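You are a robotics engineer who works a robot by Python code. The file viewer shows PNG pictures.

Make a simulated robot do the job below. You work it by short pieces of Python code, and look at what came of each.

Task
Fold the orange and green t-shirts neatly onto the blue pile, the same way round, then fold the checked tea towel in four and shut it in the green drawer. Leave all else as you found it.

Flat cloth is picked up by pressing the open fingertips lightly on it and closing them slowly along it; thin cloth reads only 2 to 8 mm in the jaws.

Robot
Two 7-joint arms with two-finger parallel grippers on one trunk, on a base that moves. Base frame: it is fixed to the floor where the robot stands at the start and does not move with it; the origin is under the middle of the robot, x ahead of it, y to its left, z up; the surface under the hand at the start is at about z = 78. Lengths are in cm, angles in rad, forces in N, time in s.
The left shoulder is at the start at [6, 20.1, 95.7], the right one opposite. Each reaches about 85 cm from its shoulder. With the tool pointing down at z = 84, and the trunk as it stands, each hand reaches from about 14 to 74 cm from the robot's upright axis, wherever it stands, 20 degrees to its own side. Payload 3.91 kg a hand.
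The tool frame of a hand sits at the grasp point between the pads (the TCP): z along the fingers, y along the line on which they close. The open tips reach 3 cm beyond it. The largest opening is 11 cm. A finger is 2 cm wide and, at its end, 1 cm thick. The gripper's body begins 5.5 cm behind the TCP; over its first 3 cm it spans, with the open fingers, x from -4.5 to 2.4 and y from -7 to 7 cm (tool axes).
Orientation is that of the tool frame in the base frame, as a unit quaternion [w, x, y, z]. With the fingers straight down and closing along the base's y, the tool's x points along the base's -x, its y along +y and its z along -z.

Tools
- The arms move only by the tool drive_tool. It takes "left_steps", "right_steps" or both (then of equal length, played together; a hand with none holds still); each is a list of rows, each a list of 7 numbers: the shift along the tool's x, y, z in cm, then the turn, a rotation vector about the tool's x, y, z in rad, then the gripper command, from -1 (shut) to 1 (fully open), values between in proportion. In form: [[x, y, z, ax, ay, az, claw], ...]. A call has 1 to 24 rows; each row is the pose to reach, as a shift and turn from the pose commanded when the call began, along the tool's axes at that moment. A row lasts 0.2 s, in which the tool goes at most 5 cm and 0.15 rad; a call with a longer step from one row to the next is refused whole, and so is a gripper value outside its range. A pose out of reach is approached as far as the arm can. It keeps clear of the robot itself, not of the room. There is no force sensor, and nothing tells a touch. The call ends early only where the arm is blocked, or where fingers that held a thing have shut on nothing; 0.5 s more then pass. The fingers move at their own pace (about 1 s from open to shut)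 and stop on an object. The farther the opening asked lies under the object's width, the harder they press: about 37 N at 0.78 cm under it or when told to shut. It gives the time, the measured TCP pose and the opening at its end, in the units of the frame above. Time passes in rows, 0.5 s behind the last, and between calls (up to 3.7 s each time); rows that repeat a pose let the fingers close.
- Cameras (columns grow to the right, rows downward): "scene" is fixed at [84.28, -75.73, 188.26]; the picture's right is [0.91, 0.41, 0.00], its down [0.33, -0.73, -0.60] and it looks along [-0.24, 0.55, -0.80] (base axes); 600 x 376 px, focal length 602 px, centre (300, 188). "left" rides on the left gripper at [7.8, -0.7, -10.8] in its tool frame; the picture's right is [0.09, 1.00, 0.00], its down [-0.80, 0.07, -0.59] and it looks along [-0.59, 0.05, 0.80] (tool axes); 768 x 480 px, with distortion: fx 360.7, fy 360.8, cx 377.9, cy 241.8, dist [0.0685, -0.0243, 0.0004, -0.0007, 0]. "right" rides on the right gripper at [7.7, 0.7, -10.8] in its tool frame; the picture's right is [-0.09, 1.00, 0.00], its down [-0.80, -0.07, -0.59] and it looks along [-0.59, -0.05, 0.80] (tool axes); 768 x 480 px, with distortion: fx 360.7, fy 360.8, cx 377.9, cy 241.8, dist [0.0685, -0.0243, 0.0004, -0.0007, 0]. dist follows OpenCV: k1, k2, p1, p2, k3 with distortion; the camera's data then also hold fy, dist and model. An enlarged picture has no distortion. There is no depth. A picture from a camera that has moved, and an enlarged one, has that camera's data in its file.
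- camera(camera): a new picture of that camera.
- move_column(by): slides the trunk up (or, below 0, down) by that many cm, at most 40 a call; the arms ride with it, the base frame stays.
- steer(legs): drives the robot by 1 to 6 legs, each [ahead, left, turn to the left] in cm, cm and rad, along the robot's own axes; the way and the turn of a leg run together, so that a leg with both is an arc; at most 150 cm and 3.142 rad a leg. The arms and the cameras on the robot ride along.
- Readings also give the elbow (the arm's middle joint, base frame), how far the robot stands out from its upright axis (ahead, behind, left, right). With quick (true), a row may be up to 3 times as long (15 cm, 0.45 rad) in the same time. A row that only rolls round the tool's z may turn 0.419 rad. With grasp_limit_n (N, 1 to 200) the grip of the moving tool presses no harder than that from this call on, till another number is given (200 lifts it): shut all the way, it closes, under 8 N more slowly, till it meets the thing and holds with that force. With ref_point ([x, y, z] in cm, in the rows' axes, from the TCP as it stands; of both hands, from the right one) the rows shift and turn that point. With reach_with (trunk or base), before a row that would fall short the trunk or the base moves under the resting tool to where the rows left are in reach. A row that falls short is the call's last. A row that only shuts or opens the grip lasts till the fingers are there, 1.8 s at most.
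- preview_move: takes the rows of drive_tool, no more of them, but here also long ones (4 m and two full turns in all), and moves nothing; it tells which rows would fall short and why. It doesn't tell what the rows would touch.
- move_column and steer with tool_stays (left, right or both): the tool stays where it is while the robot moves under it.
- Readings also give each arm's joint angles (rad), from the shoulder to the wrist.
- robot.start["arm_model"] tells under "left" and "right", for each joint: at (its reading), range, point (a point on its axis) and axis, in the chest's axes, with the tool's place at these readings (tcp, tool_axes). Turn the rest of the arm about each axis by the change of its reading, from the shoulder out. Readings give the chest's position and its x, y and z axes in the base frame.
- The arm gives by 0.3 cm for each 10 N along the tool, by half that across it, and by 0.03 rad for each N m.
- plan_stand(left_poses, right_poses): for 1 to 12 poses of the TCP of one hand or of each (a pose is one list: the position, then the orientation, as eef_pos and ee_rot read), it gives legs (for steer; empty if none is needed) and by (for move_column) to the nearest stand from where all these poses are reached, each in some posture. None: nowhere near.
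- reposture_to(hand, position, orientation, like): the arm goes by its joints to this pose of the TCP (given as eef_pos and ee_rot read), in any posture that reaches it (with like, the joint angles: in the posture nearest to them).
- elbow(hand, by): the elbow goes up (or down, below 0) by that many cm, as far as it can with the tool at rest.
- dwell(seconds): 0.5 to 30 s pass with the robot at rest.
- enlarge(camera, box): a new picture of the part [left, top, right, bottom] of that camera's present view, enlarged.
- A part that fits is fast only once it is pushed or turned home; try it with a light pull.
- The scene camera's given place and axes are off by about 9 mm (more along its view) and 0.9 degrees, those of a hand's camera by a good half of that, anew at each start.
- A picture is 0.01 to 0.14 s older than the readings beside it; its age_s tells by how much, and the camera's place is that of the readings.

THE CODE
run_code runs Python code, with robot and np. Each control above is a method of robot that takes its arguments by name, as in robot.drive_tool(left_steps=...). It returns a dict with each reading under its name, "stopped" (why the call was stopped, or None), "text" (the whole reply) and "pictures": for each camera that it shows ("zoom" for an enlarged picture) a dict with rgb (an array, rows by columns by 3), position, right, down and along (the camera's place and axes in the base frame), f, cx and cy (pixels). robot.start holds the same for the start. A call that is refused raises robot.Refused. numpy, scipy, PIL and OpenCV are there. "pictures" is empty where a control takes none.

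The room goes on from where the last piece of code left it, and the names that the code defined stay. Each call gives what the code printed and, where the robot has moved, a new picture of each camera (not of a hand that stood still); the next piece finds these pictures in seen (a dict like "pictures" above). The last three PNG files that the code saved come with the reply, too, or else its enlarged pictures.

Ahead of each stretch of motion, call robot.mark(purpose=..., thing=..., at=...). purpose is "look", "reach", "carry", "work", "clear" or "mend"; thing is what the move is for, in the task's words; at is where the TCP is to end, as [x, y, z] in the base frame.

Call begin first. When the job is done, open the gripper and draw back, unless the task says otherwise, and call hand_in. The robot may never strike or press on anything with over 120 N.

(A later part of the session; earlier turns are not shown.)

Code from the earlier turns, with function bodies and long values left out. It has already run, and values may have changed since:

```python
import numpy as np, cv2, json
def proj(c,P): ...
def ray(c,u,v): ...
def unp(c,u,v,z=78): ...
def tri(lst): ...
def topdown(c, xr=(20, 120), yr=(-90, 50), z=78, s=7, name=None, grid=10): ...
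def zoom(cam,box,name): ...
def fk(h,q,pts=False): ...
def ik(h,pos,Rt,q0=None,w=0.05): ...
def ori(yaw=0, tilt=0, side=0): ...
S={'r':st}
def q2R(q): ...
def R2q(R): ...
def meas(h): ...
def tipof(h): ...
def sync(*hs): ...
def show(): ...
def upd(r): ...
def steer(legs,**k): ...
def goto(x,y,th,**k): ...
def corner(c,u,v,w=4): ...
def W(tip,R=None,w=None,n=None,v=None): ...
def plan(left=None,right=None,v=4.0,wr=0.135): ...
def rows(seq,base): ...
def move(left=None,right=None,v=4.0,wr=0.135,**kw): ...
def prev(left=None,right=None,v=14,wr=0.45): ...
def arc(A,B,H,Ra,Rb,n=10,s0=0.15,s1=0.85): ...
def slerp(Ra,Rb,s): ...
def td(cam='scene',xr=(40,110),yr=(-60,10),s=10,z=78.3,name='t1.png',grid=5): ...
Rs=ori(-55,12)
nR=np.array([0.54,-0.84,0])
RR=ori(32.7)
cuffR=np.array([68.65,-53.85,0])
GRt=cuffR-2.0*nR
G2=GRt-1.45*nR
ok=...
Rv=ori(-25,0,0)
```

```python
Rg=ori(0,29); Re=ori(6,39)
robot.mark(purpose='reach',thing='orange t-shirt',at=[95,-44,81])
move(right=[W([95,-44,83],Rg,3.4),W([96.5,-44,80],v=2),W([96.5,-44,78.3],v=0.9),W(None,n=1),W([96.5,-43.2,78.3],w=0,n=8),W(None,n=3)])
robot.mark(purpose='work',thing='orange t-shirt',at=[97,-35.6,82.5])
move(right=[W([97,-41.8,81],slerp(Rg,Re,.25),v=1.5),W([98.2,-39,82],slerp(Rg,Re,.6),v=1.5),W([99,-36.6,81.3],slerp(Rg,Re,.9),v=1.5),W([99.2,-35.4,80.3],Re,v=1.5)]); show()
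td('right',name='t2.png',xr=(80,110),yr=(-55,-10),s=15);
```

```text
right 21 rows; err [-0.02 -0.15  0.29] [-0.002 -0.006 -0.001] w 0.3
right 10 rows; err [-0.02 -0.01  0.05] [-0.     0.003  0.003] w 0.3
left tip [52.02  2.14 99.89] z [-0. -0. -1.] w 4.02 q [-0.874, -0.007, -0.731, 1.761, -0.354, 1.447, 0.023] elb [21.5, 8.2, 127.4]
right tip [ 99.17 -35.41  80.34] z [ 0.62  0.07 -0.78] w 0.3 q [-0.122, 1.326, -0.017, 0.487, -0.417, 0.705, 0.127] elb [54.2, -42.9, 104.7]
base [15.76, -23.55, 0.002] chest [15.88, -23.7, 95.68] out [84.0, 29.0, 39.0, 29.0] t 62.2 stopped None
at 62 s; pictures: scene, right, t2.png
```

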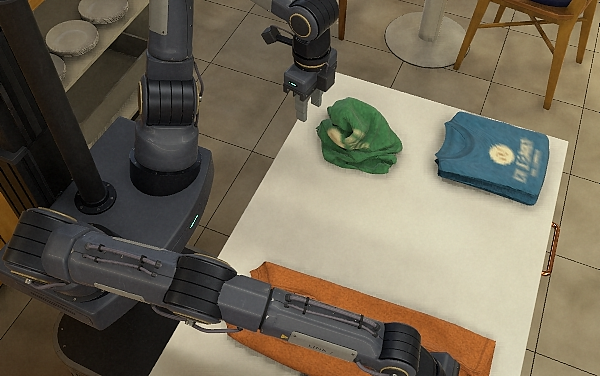

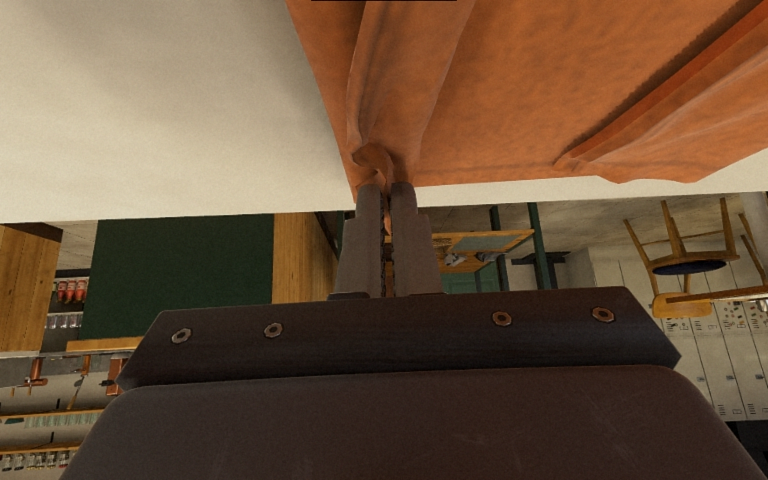

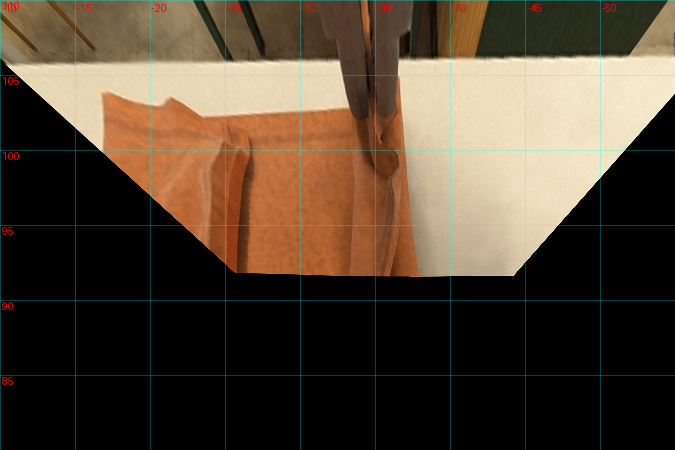

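```python
zoom('right',[230,0,560,240],'z1.png'); td(); td('left',name='t2.png',xr=(45,105),yr=(-60,0));
```

```text
at 62 s; pictures: z1.png, t1.png, t2.png
```

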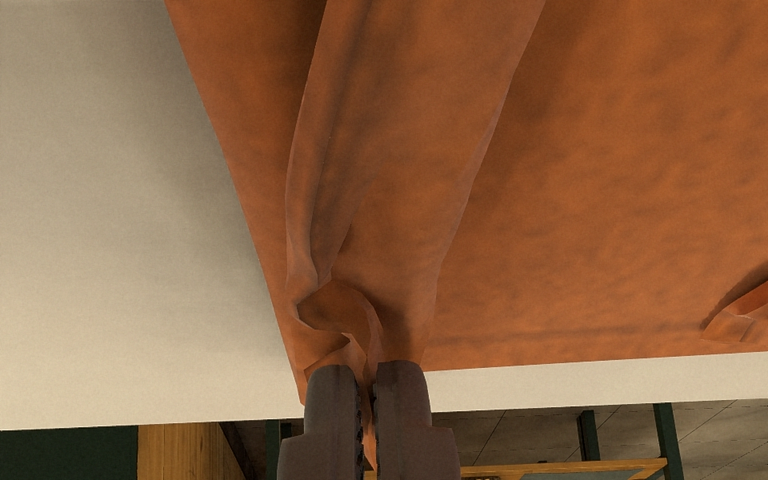

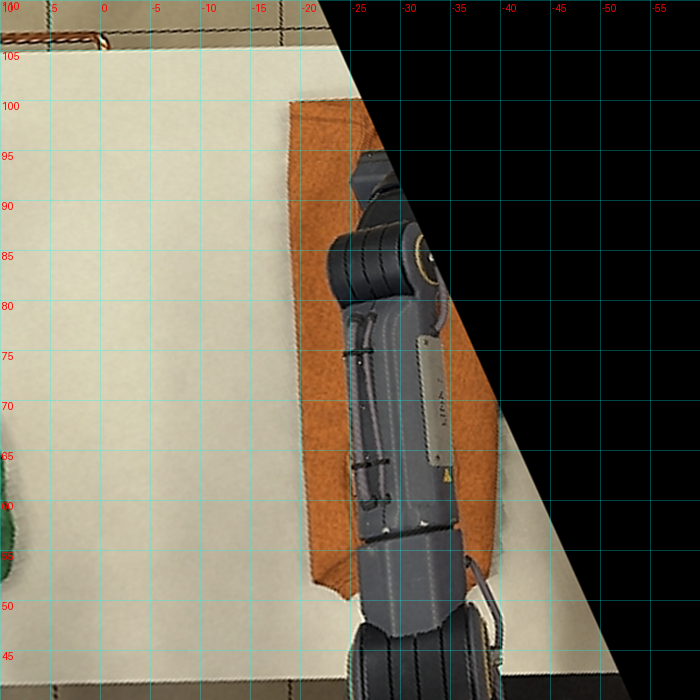

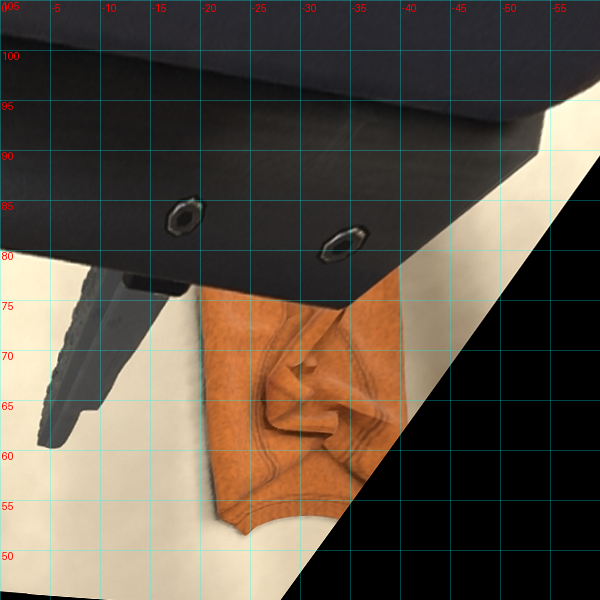

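```python
robot.mark(purpose='work',thing='orange t-shirt',at=[96.5,-29,82])
Re2=ori(10,40)
move(right=[W([99,-33.6,80.3],Re,v=1.0),W([98.6,-33.4,79.9],w=2.5,n=4),W([98.2,-29,79.6],Re2,v=1.2),W([96,-29,84],ori(8,34)),W([56,-36,98],ori(0,8),3.5,v=4.8)]); show()
td(); td('right',name='t2.png',xr=(45,110),yr=(-55,-5),s=12);
```

```text
right 21 rows; err [-0.09  0.01  0.08] [0.002 0.002 0.006] w 3.6
left tip [52.02  2.11 99.89] z [-0. -0. -1.] w 4.02 q [-0.873, -0.002, -0.733, 1.758, -0.351, 1.449, 0.017] elb [21.6, 8.0, 127.4]
right tip [ 55.9  -35.98  98.08] z [ 0.14  0.   -0.99] w 3.6 q [-0.534, 0.176, -0.058, 1.78, -0.384, 1.243, 0.583] elb [26.8, -52.5, 127.9]
base [15.76, -23.55, 0.002] chest [15.78, -23.72, 95.6] out [44.0, 29.0, 38.0, 36.0] t 67.6 stopped None
at 68 s; pictures: scene, right, t1.png, t2.png
```

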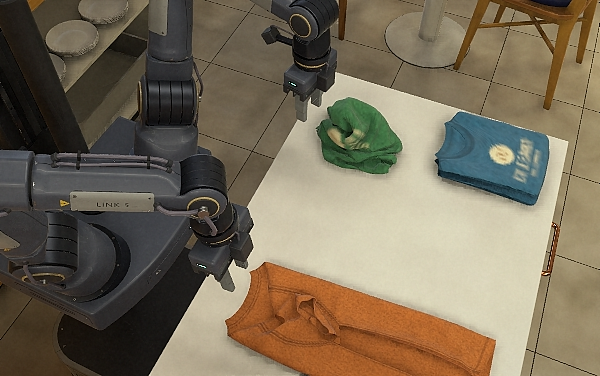

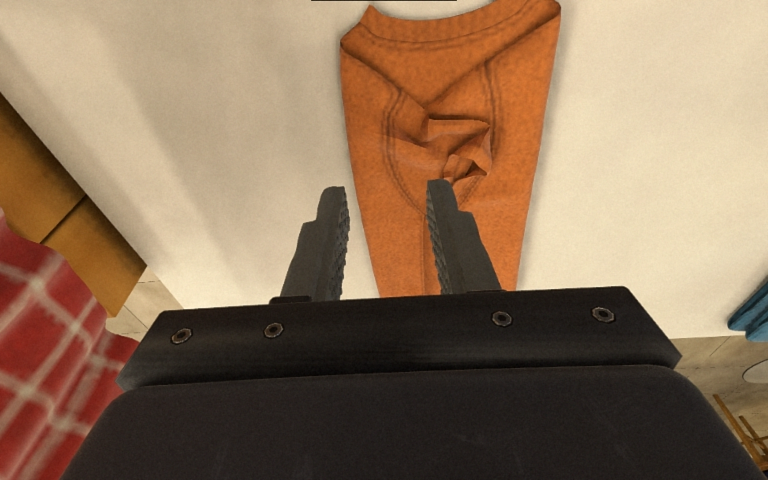

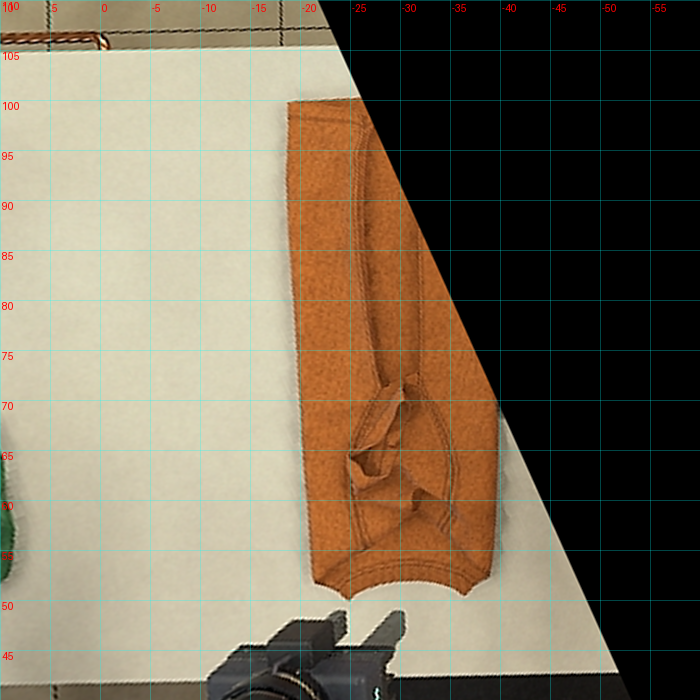

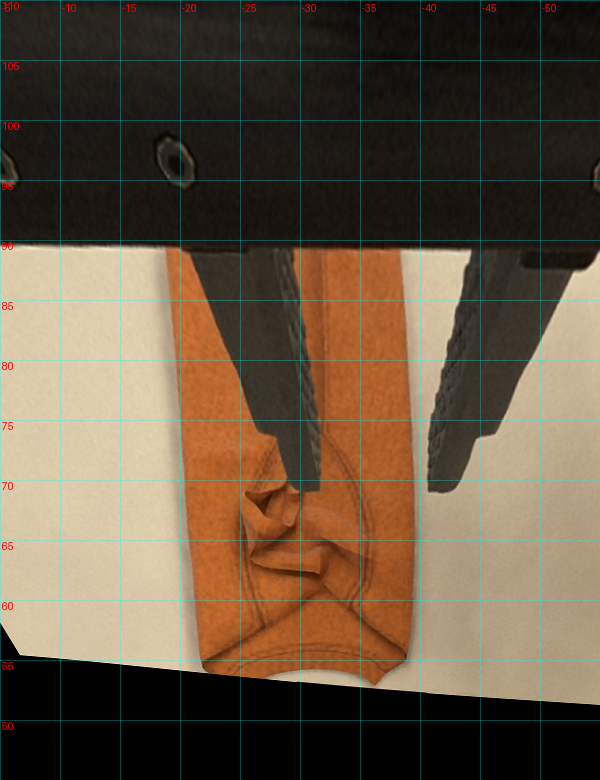

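```python
Za=zoom('right',[380,80,540,220],'z1.png'); Zb=zoom('scene',[262,278,362,353],'z2.png'); Zc=zoom('left',[0,130,200,290],'z3.png')
```

```text
at 68 s; pictures: z1.png, z2.png, z3.png
```

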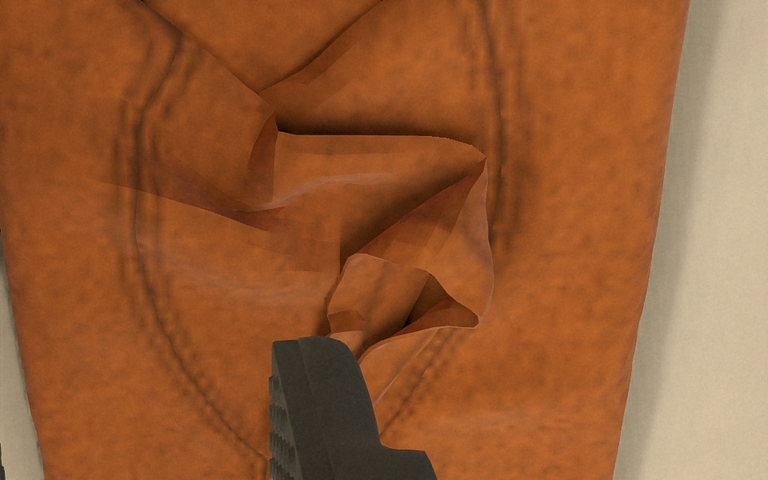

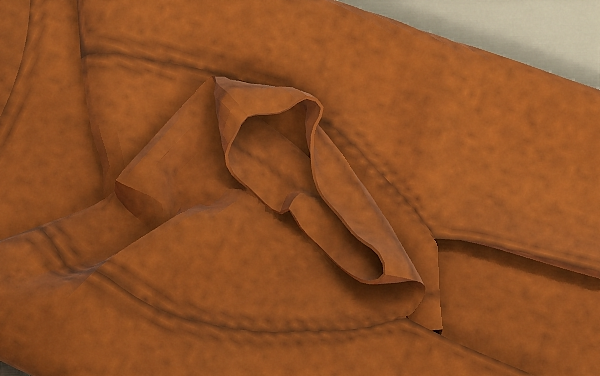

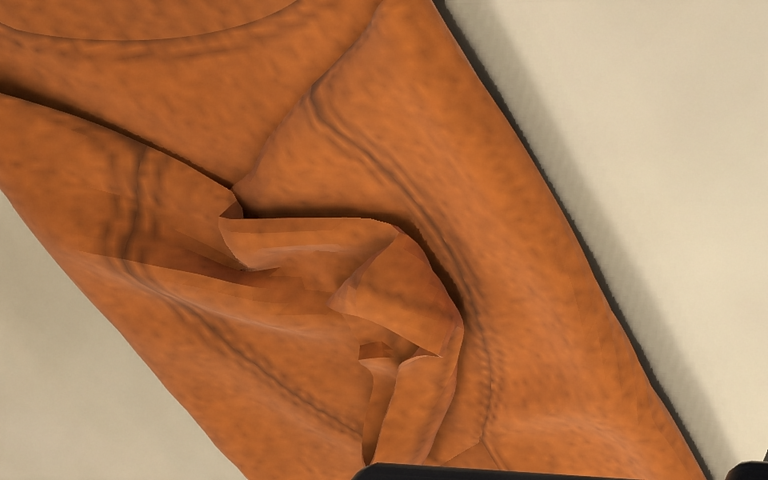

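```python
for nm,l in dict(seamR=[(Za,178,35),(Zc,143,150)],seamL=[(Za,487,2),(Zc,312,92)],cross=[(Za,259,93),(Zc,232,188)],knee=[(Za,486,158),(Zc,400,226)],tip=[(Za,345,260),(Zc,331,303)],top=[(Za,479,323),(Zc,441,356)]).items(): print(nm,*tri(l))
```

```text
seamR [ 58.99990752 -34.16679783  78.68319108] [np.float64(0.24321916588795872), np.float64(0.2432191658879673)]
seamL [ 57.86535875 -26.68058818  79.39036647] [np.float64(0.8967654066041577), np.float64(0.8967654066041636)]
cross [ 60.78351092 -32.09115637  78.51313521] [np.float64(0.2360712743410387), np.float64(0.23607127434106157)]
knee [ 62.54803439 -26.14241532  79.38073546] [np.float64(0.37846772693290226), np.float64(0.37846772693291303)]
tip [ 65.09722341 -29.82898919  79.95649239] [np.float64(0.2680768821136148), np.float64(0.26807688211362674)]
top [ 67.10052054 -26.08287432  80.81494359] [np.float64(0.13795726841092146), np.float64(0.1379572684109)]
at 68 s; pictures: none, as the robot has not moved
```

```python
robot.mark(purpose='work',thing='orange t-shirt',at=[67,-22,82.7])
Rs=ori(72,8)
move(right=[W([64.3,-34,84],Rs,3.2),W([64.7,-33,79.8],v=2),W([67,-22.5,79.7],v=1.6),W([67,-22.5,85],v=3)])
robot.mark(purpose='reach',thing='orange t-shirt',at=[72,-39,95])
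move(right=[W([68,-40,95],ori(0,5),4.5)]); show()
td(); td('right',name='t2.png',xr=(55,110),yr=(-55,-5),s=12); zoom('scene',[262,278,362,353],'z2.png');
```

```text
right 22 rows; err [-0.14  0.03  0.11] [-0.002 -0.    -0.001] w 3.21
right 10 rows; err [-0.08 -0.01  0.09] [ 0.     0.005 -0.004] w 4.5
left tip [52.02  2.13 99.88] z [-0. -0. -1.] w 4.02 q [-0.874, -0.005, -0.731, 1.758, -0.351, 1.449, 0.019] elb [21.5, 8.1, 127.3]
right tip [ 67.91 -40.01  95.09] z [ 0.08 -0.   -1.  ] w 4.5 q [-0.398, 0.496, -0.215, 1.395, -0.271, 1.26, 0.281] elb [36.5, -48.2, 125.7]
base [15.76, -23.55, 0.002] chest [15.82, -23.71, 95.6] out [56.0, 29.0, 39.0, 31.0] t 75.4 stopped None
at 75 s; pictures: scene, right, t1.png, t2.png, z2.png
```

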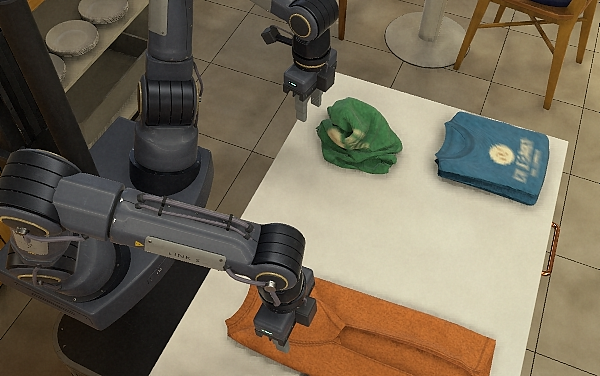

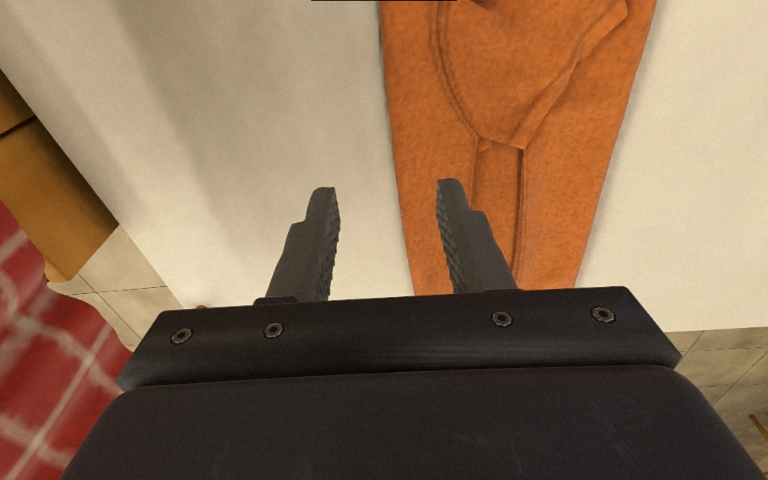

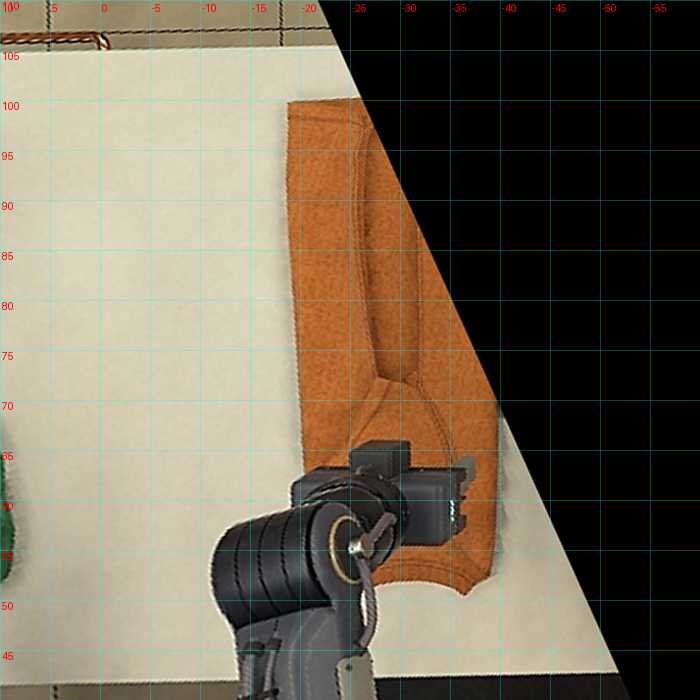

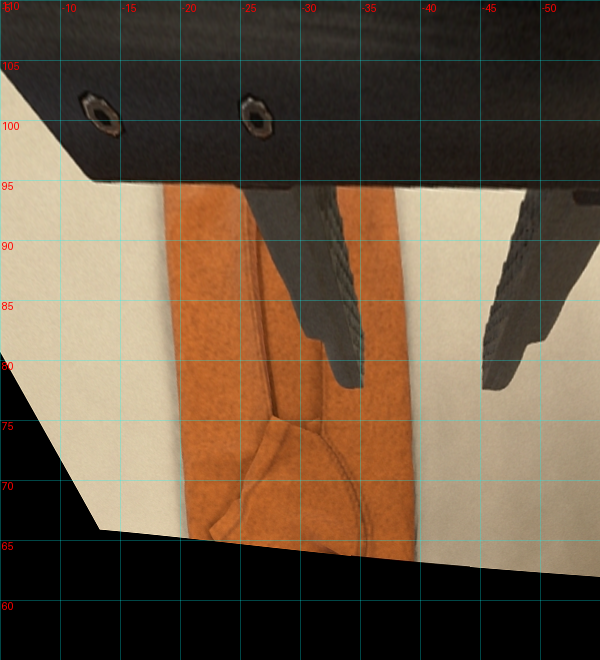

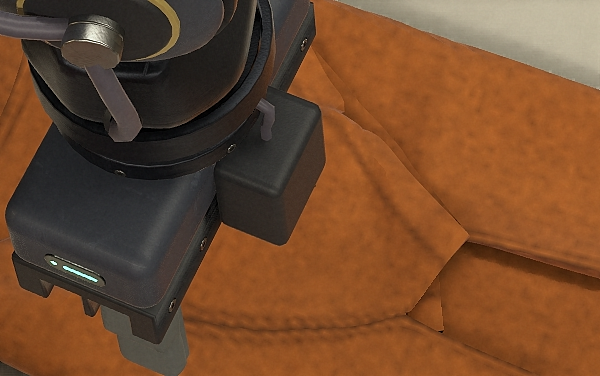

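```python
RgL=ori(-22,42); RgR=ori(24,42)
prev(left=[W([88,-17,90],ori(-15,25),3.6),W([99,-20.5,78.5],RgL),W([99,-21.8,78.5])],right=[W([88,-39,90],ori(15,25),3.6),W([99.6,-35.6,78.5],RgR),W([99.6,-34.3,78.5])])
robot.mark(purpose='reach',thing='orange t-shirt',at=[90,-18,90])
move(left=[W([91,-18,87],ori(-17,28),3.6)],right=[W([91,-38.5,87],ori(18,28),3.6)],v=4.8); show()
td('left',name='t1.png',xr=(85,110),yr=(-45,-10),s=20,z=78.6); td('right',name='t2.png',xr=(85,110),yr=(-45,-10),s=20,z=78.6);
```

```text
every row is in reach
left 10 rows; err [-0.   -0.05 -0.13] [-0.005  0.007 -0.003] w 3.72
right 10 rows; err [-0.07  0.1   0.13] [ 0.001  0.    -0.004] w 3.6
left tip [ 90.98 -18.07  86.86] z [ 0.44 -0.14 -0.89] w 3.72 q [-0.4, 1.134, -0.469, 0.716, 0.169, 0.922, -0.178] elb [49.9, -9.8, 113.1]
right tip [ 90.93 -38.41  87.13] z [ 0.45  0.14 -0.88] w 3.6 q [-0.126, 0.998, -0.052, 0.808, -0.22, 0.894, -0.187] elb [49.9, -46.8, 114.0]
base [15.76, -23.55, 0.002] chest [15.96, -23.77, 95.6] out [77.0, 29.0, 29.0, 30.0] t 78.7 stopped None
at 79 s; pictures: scene, right, left, t1.png, t2.png
```

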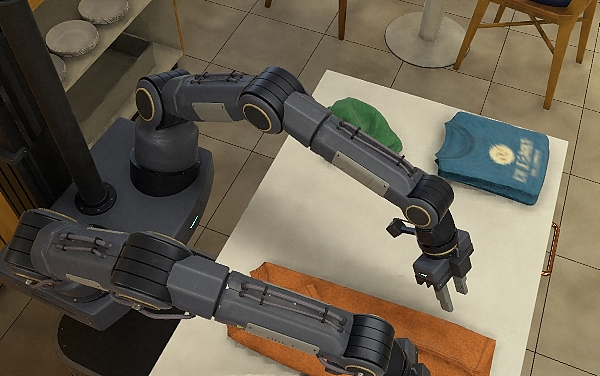

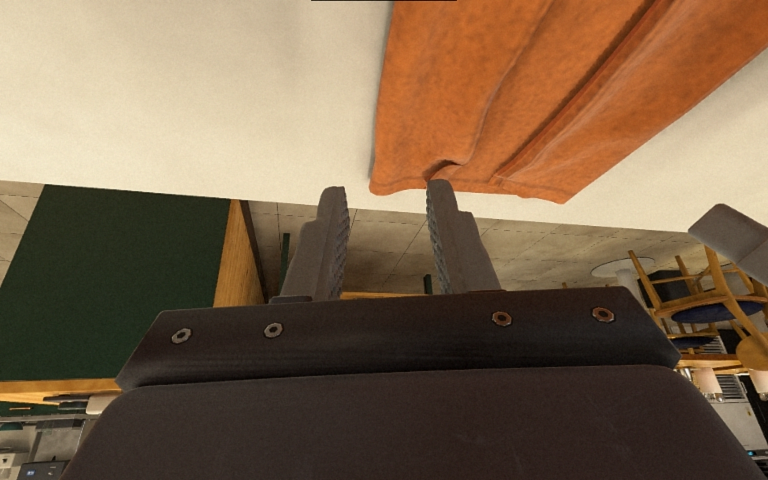

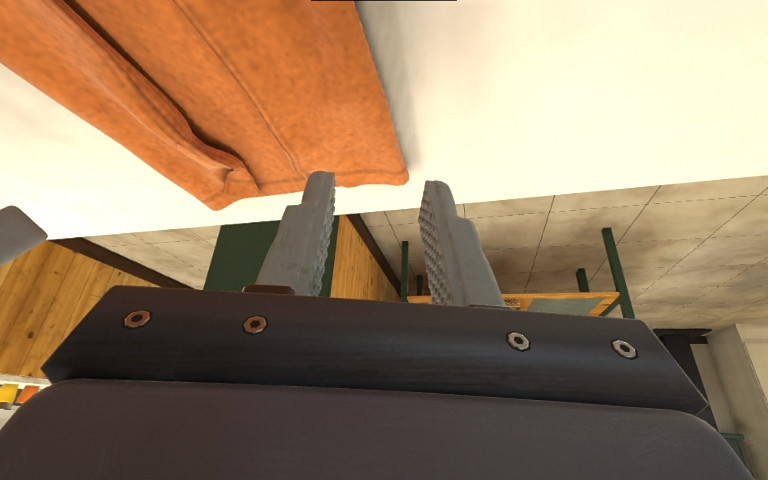

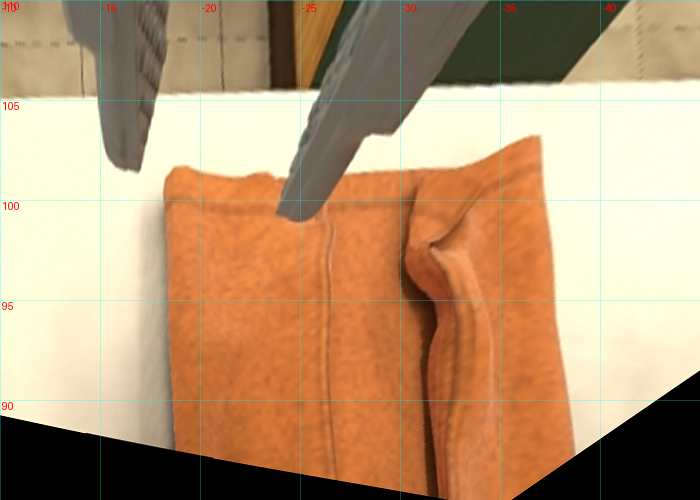

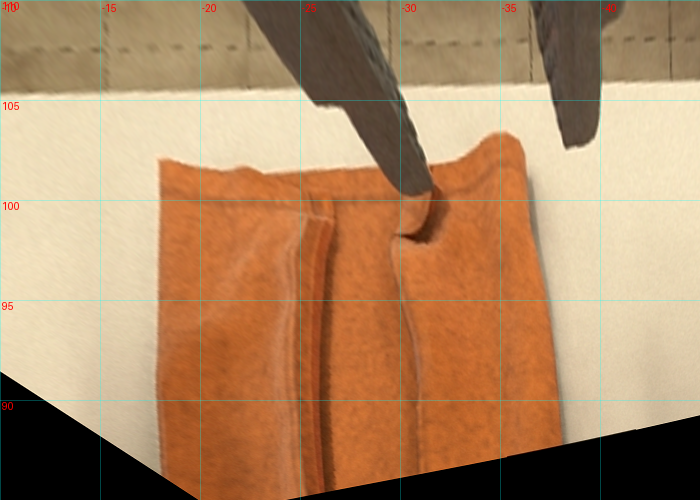

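```python
aL=RgL[:,1]; aR=-RgR[:,1]
gl=np.array([99.5,-20.0,0]); gr=np.array([100.1,-34.75,0]); Z=lambda z:np.array([0,0,z])
robot.mark(purpose='reach',thing='orange t-shirt',at=[97.5,-19.5,81])
move(left=[W(gl+[-.5,0,81.5],RgL,3.6),W(gl+Z(78.5),v=1),W(None,n=1),W(gl-1.0*aL+Z(78.5),w=0,n=8),W(None,n=3)],
     right=[W(gr+[-.5,0,81.5],RgR,3.6),W(gr+Z(78.5),v=1),W(None,n=1),W(gr-1.0*aR+Z(78.5),w=0,n=8),W(None,n=3)])
robot.mark(purpose='work',thing='orange t-shirt',at=[93,-20,87])
move(left=[W([95,-21.0,84.5],v=2)],right=[W([95.7,-34.0,84.5],v=2)]); show()
```

```text
left 19 rows; err [ 0.17 -0.01  0.51] [-0.008 -0.009  0.002] w 0.57
right 19 rows; err [0.01 0.05 0.45] [ 0.006 -0.007  0.004] w 0.45
left 4 rows; err [ 0.02 -0.03 -0.13] [-0.006  0.003  0.002] w 0.54
right 4 rows; err [-0.03  0.07  0.07] [ 0.004 -0.001  0.006] w 0.45
left tip [ 95.02 -21.04  84.37] z [ 0.62 -0.25 -0.74] w 0.54 q [-0.358, 1.18, -0.38, 0.794, 0.262, 0.553, -0.358] elb [50.9, -9.4, 111.5]
right tip [ 95.67 -33.92  84.58] z [ 0.61  0.28 -0.74] w 0.45 q [-0.068, 1.1, 0.061, 0.808, -0.173, 0.581, -0.353] elb [51.7, -47.2, 110.8]
base [15.76, -23.55, 0.002] chest [15.99, -23.77, 95.66] out [81.0, 29.0, 29.0, 30.0] t 84.0 stopped None
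at 84 s; pictures: scene, right, left
```

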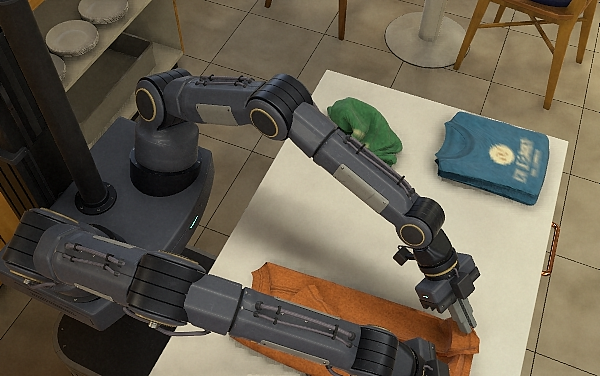

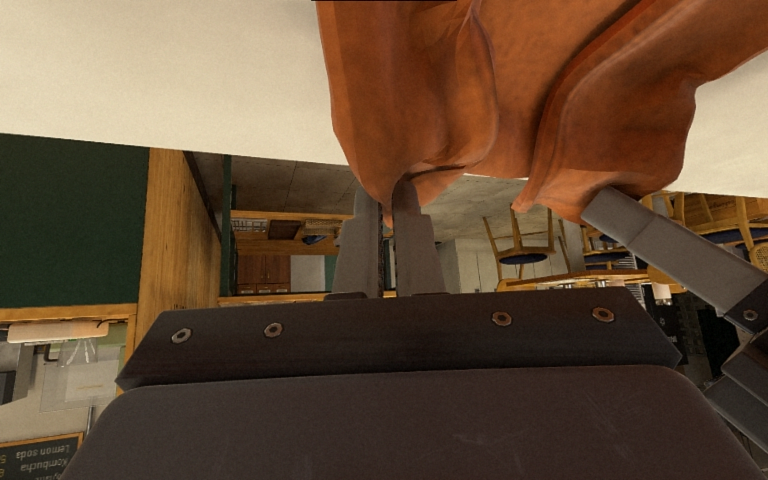

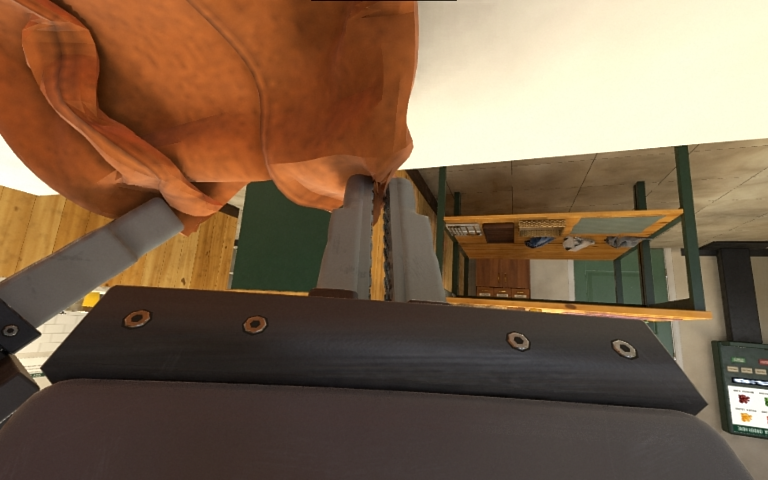

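```python
robot.mark(purpose='work',thing='orange t-shirt',at=[56,-22,85])
xs=[(90,90),(84,95),(77,97.5),(70,95.5),(64,90.5),(59.5,85.5)]
L=[];Rr=[]
for i,(x,z) in enumerate(xs):
    yc=-27.5-(99.5-x)*0.06; hw=min(8.2,7.2+0.5*i)
    L.append(W([x-.4,yc+hw,z],ori(-22+2*(i+1),42),v=2.6)); Rr.append(W([x+.4,yc-hw,z],ori(24-1.5*(i+1),42),v=2.6))
prev(left=L,right=Rr)
move(left=L,right=Rr); show(); zoom('scene',[180,220,420,370],'z1.png');
```

```text
every row is in reach
left 20 rows; err [-0.    0.04 -0.11] [-0.006 -0.004 -0.006] w 0.54
right 20 rows; err [-0.09  0.11  0.12] [-0.002  0.002  0.006] w 0.45
left tip [ 59.1  -21.68  85.4 ] z [ 0.66 -0.12 -0.74] w 0.54 q [-1.461, 0.721, -0.983, 2.272, 0.115, -0.063, 0.335] elb [24.1, -15.7, 127.1]
right tip [ 59.8  -37.98  85.61] z [ 0.64  0.18 -0.75] w 0.45 q [-1.143, 0.4, -1.094, 2.384, -0.778, -0.182, 0.63] elb [27.1, -43.3, 129.0]
base [15.76, -23.55, 0.002] chest [15.77, -23.78, 95.66] out [45.0, 29.0, 29.0, 30.0] t 88.6 stopped None
at 89 s; pictures: scene, right, left, z1.png
```

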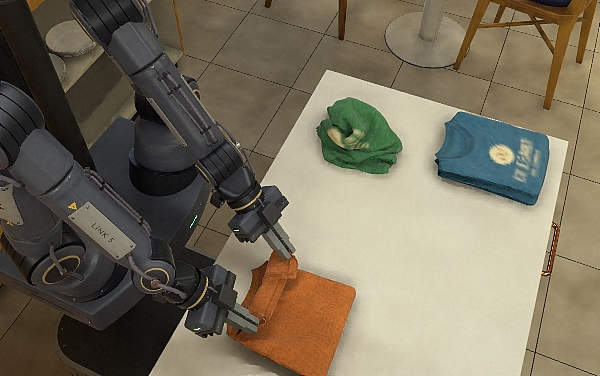

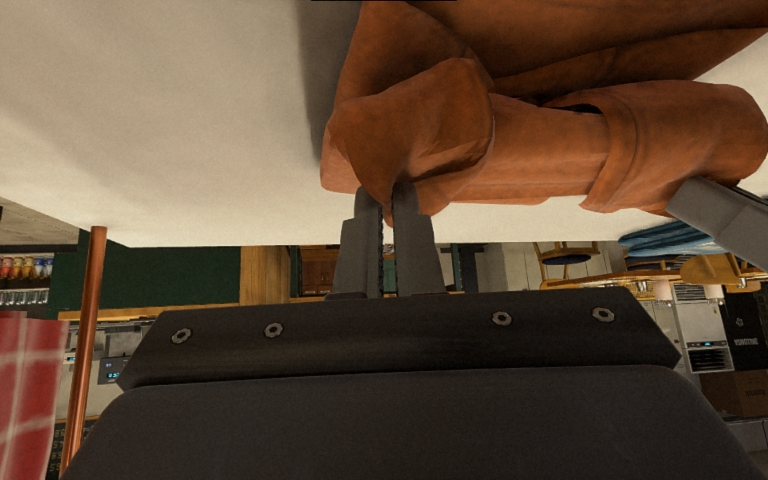

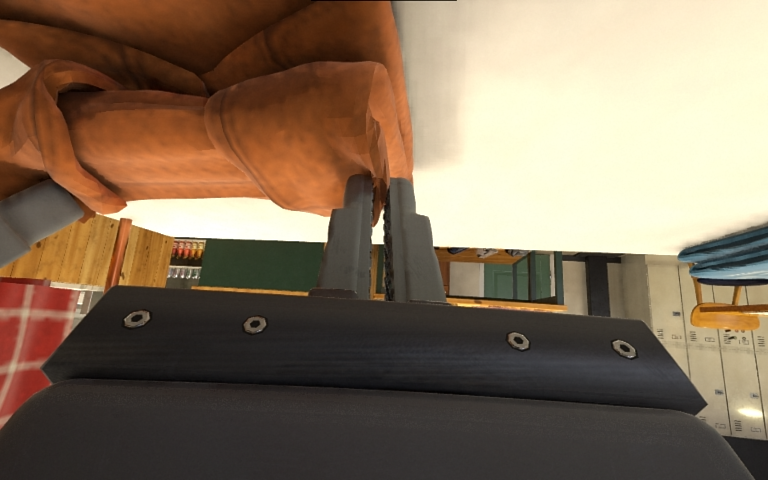

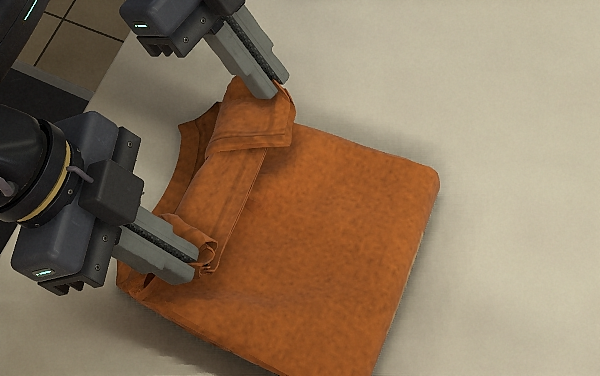

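```python
td(xr=(40,90),yr=(-50,-10),s=16,z=78.8);
```

```text
at 89 s; pictures: t1.png
```

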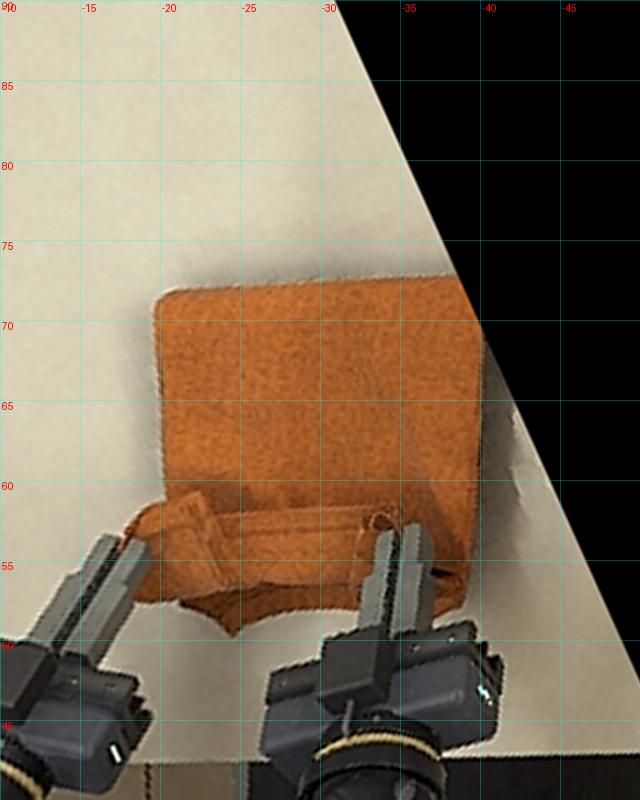

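```python
robot.mark(purpose='mend',thing='orange t-shirt',at=[64,-21.5,84])
def pair(path,yc0=-29.85,x0=59.5,hw=8.2,yl=-10,yr=15,tilt=42,v=2.6):
    L=[];Rr=[]
    for x,z in path:
        yc=yc0+(x-x0)*0.055
        L.append(W([x-.4,yc+hw,z],ori(yl,tilt),v=v)); Rr.append(W([x+.4,yc-hw,z],ori(yr,tilt),v=v))
    return dict(left=L,right=Rr)
move(**pair([(64,91),(71,96.5),(79,99),(86,96.5)],v=3))
move(**pair([(80,96),(74.5,92.5),(69.5,87.5),(66.5,83.5)],v=2.2,tilt=46)); show(); td(xr=(40,90),yr=(-50,-10),s=16,z=78.8);
```

```text
left 12 rows; err [-0.   -0.04 -0.08] [-0.005  0.002 -0.001] w 0.54
right 12 rows; err [-0.13  0.08  0.12] [-0.002  0.002  0.006] w 0.45
left 13 rows; err [-0.06 -0.07 -0.12] [-0.005  0.007 -0.006] w 0.54
right 13 rows; err [-0.16  0.06  0.08] [0.004 0.003 0.006] w 0.45
left tip [ 66.02 -21.36  83.36] z [ 0.7  -0.13 -0.7 ] w 0.54 q [-1.136, 0.789, -0.785, 2.129, 0.197, -0.197, 0.155] elb [31.8, -15.8, 125.5]
right tip [ 66.73 -37.58  83.57] z [ 0.69  0.19 -0.7 ] w 0.45 q [-0.653, 0.504, -0.641, 2.218, -0.384, -0.276, 0.195] elb [34.7, -44.7, 126.9]
base [15.76, -23.55, 0.002] chest [15.8, -23.79, 95.65] out [52.0, 29.0, 29.0, 30.0] t 94.7 stopped None
at 95 s; pictures: scene, right, left, t1.png
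```

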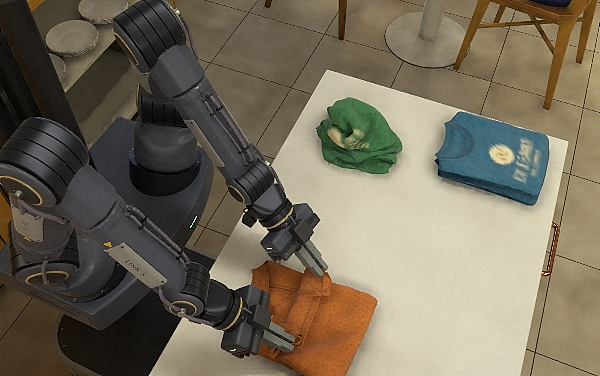

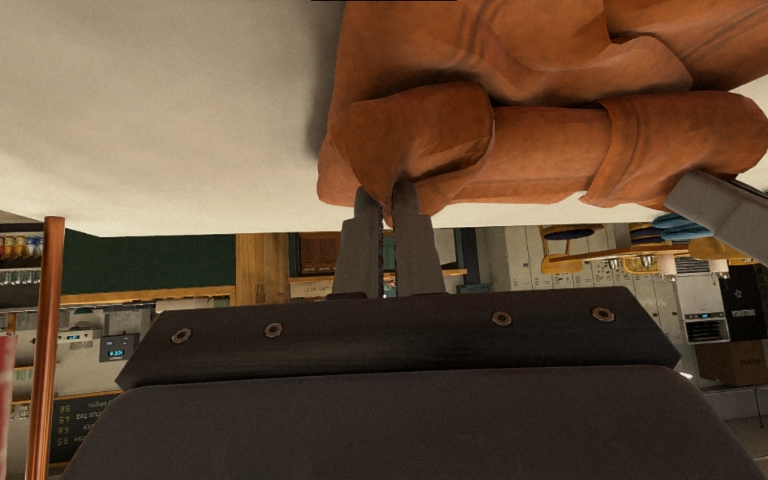

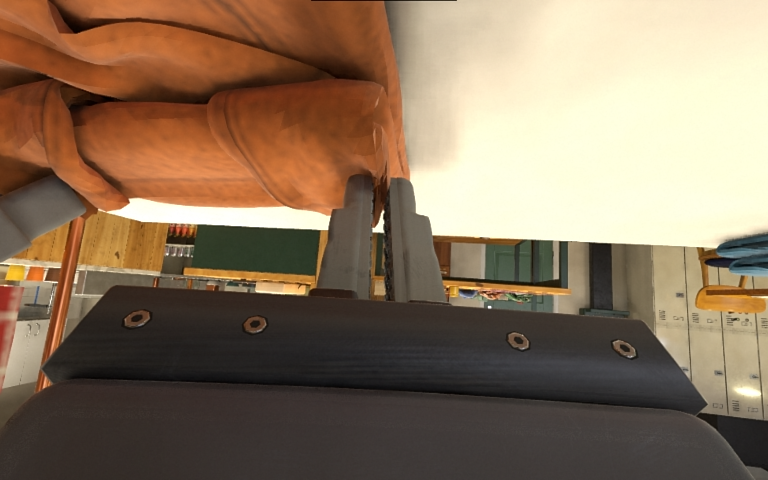

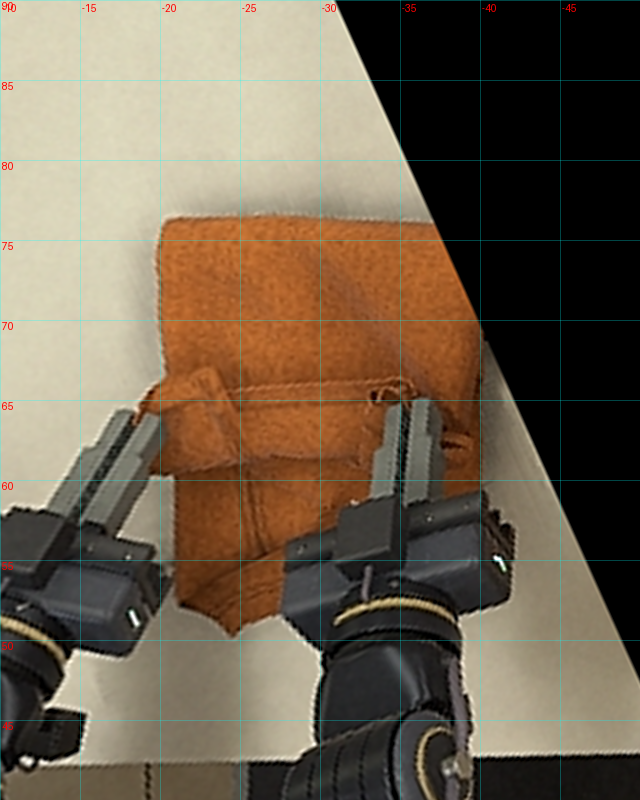

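```python
robot.mark(purpose='work',thing='orange t-shirt',at=[62,-21.5,84])
a=pair([(64,81.8),(61.8,81.6)],v=1.5,tilt=46)
a['left']+=[W(None,w=3,n=4),W([62.5,-21.6,85],ori(-8,28)),W([66.5,-22.2,84.5],ori(-6,12))]
a['right']+=[W(None,w=3,n=4),W([63.3,-37.8,85],ori(12,28)),W([67,-37,84.5],ori(10,12))]
move(**a); show(); td(xr=(40,90),yr=(-50,-10),s=16,z=79.8);zoom('scene',[200,230,400,376],'z1.png');
```

```text
left 15 rows; err [-0.06 -0.03 -0.06] [-0.     0.005 -0.006] w 3.06
right 15 rows; err [-0.13  0.04  0.12] [-0.003  0.004  0.   ] w 2.97
left tip [ 66.43 -22.23  84.43] z [ 0.2  -0.02 -0.98] w 3.06 q [-1.019, 0.871, -0.824, 1.602, 0.297, 0.822, 0.084] elb [35.2, -16.8, 123.7]
right tip [ 66.86 -36.97  84.61] z [ 0.2   0.03 -0.98] w 2.97 q [-0.6, 0.586, -0.492, 1.719, -0.119, 0.75, 0.07] elb [37.1, -43.6, 125.7]
base [15.76, -23.55, 0.002] chest [15.85, -23.79, 95.63] out [54.0, 29.0, 30.0, 30.0] t 98.4 stopped None
at 98 s; pictures: scene, right, left, t1.png, z1.png
```

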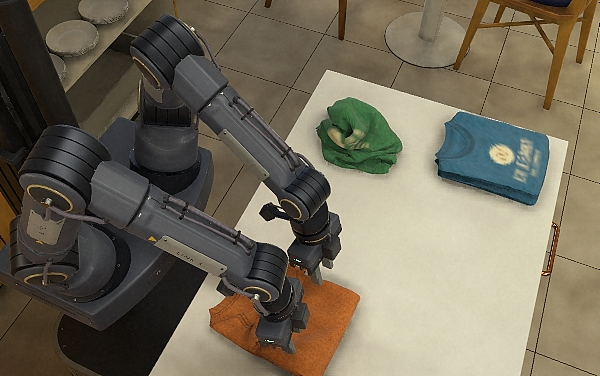

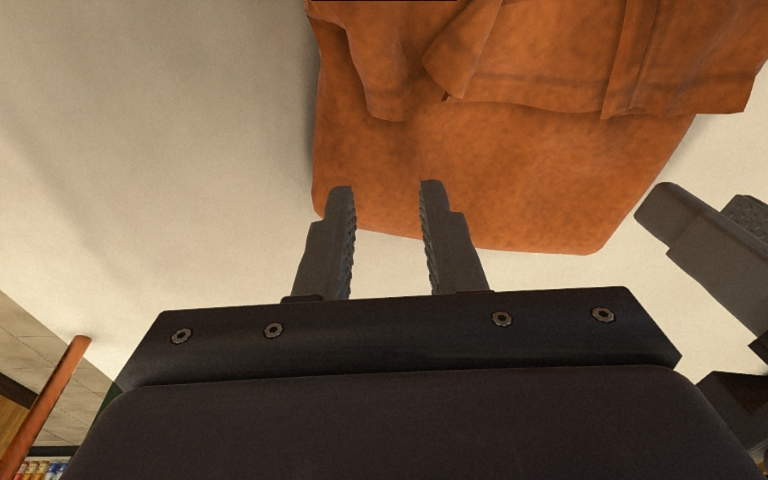

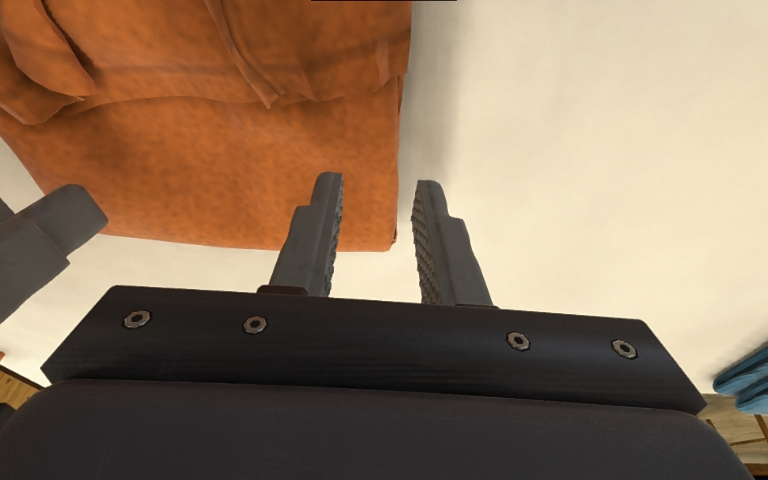

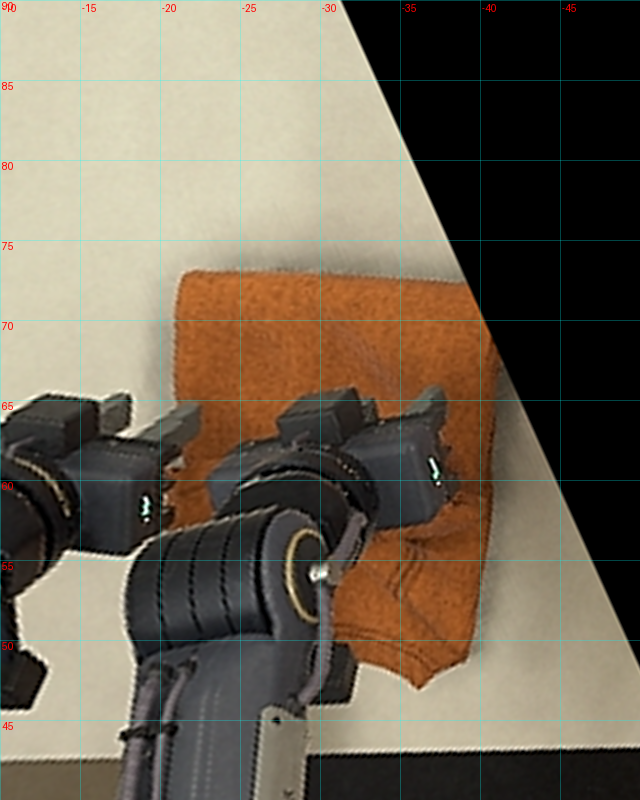

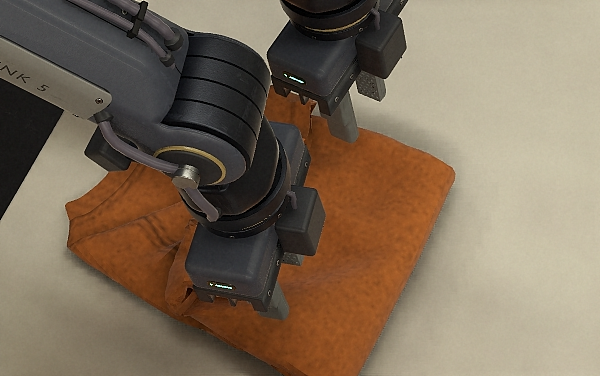

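```python
c1,c2=seen['left'],seen['right']
for a,b in [((270,107),(602,119)),((82,97),(447,97)),((404,74),(743,112)),((35,124),(400,121)),((393,248),(598,253))]: print(*tri([(c1,*a),(c2,*b)]))
td('left',name='t1.png',xr=(50,80),yr=(-45,-15),s=22,z=80); td('right',name='t2.png',xr=(50,80),yr=(-45,-15),s=22,z=80);
```

```text
[ 64.1783366  -26.97357068  81.16794733] [np.float64(0.2096857293416427), np.float64(0.209685729341626)]
[ 63.3913446  -34.4126519   81.80513451] [np.float64(0.15897075798087887), np.float64(0.15897075798089075)]
[ 63.1165219  -21.04755539  81.17404441] [np.float64(0.5048322185254568), np.float64(0.5048322185254333)]
[ 64.12834939 -36.34210571  82.66515882] [np.float64(0.16116512233180702), np.float64(0.1611651223318144)]
[ 74.10301227 -21.3907333   80.68451756] [np.float64(0.023203944030738843), np.float64(0.02320394403072971)]
at 98 s; pictures: t1.png, t2.png
```

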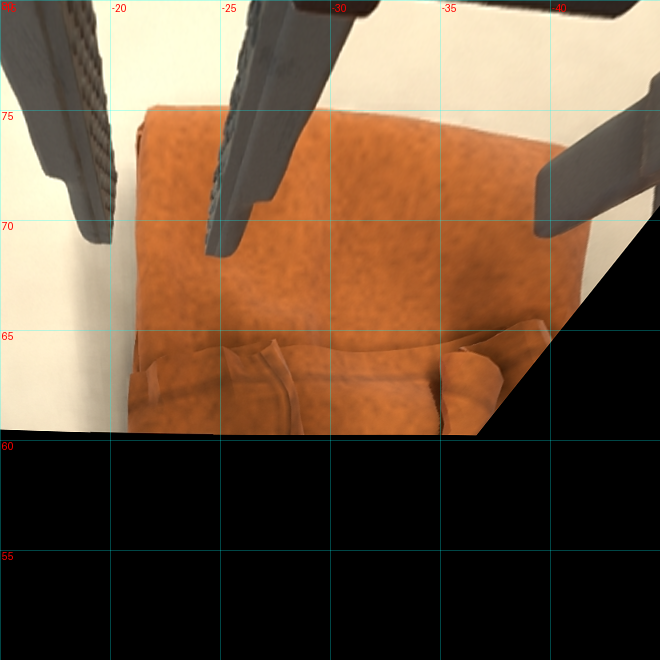

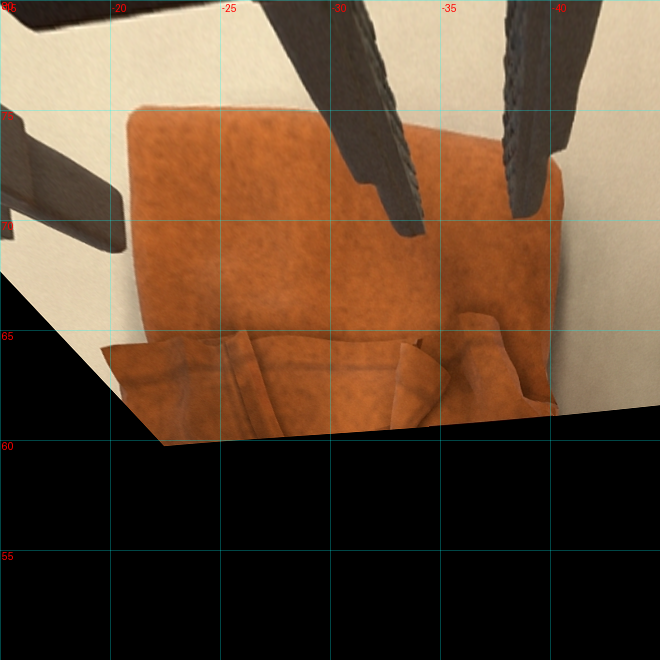

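```python
robot.mark(purpose='work',thing='orange t-shirt',at=[51,-23.6,83.5])
move(left=[W([67,-23.7,80.6],ori(-4,8),v=2),W([58,-23.7,80.6],v=1.5)],right=[W([67,-37.9,80.7],ori(4,8),v=2),W([58,-37.9,80.7],v=1.5)]); show(); td(xr=(40,90),yr=(-50,-10),s=16,z=79.8);
```

```text
left 9 rows; err [-0.05  0.01 -0.09] [-0.005  0.002  0.001] w 3.06
right 9 rows; err [-0.12 -0.04  0.14] [0.001 0.003 0.   ] w 2.97
left tip [ 57.94 -23.7   80.51] z [ 0.14 -0.01 -0.99] w 3.06 q [-1.164, 0.857, -0.812, 1.848, 0.346, 0.71, 0.176] elb [31.8, -18.0, 124.5]
right tip [ 57.87 -37.94  80.84] z [ 0.14  0.01 -0.99] w 2.97 q [-0.712, 0.506, -0.574, 2.028, -0.159, 0.613, 0.241] elb [34.1, -43.9, 127.1]
base [15.77, -23.55, 0.002] chest [15.81, -23.79, 95.63] out [46.0, 29.0, 29.0, 30.0] t 100.6 stopped None
at 101 s; pictures: scene, right, left, t1.png
```

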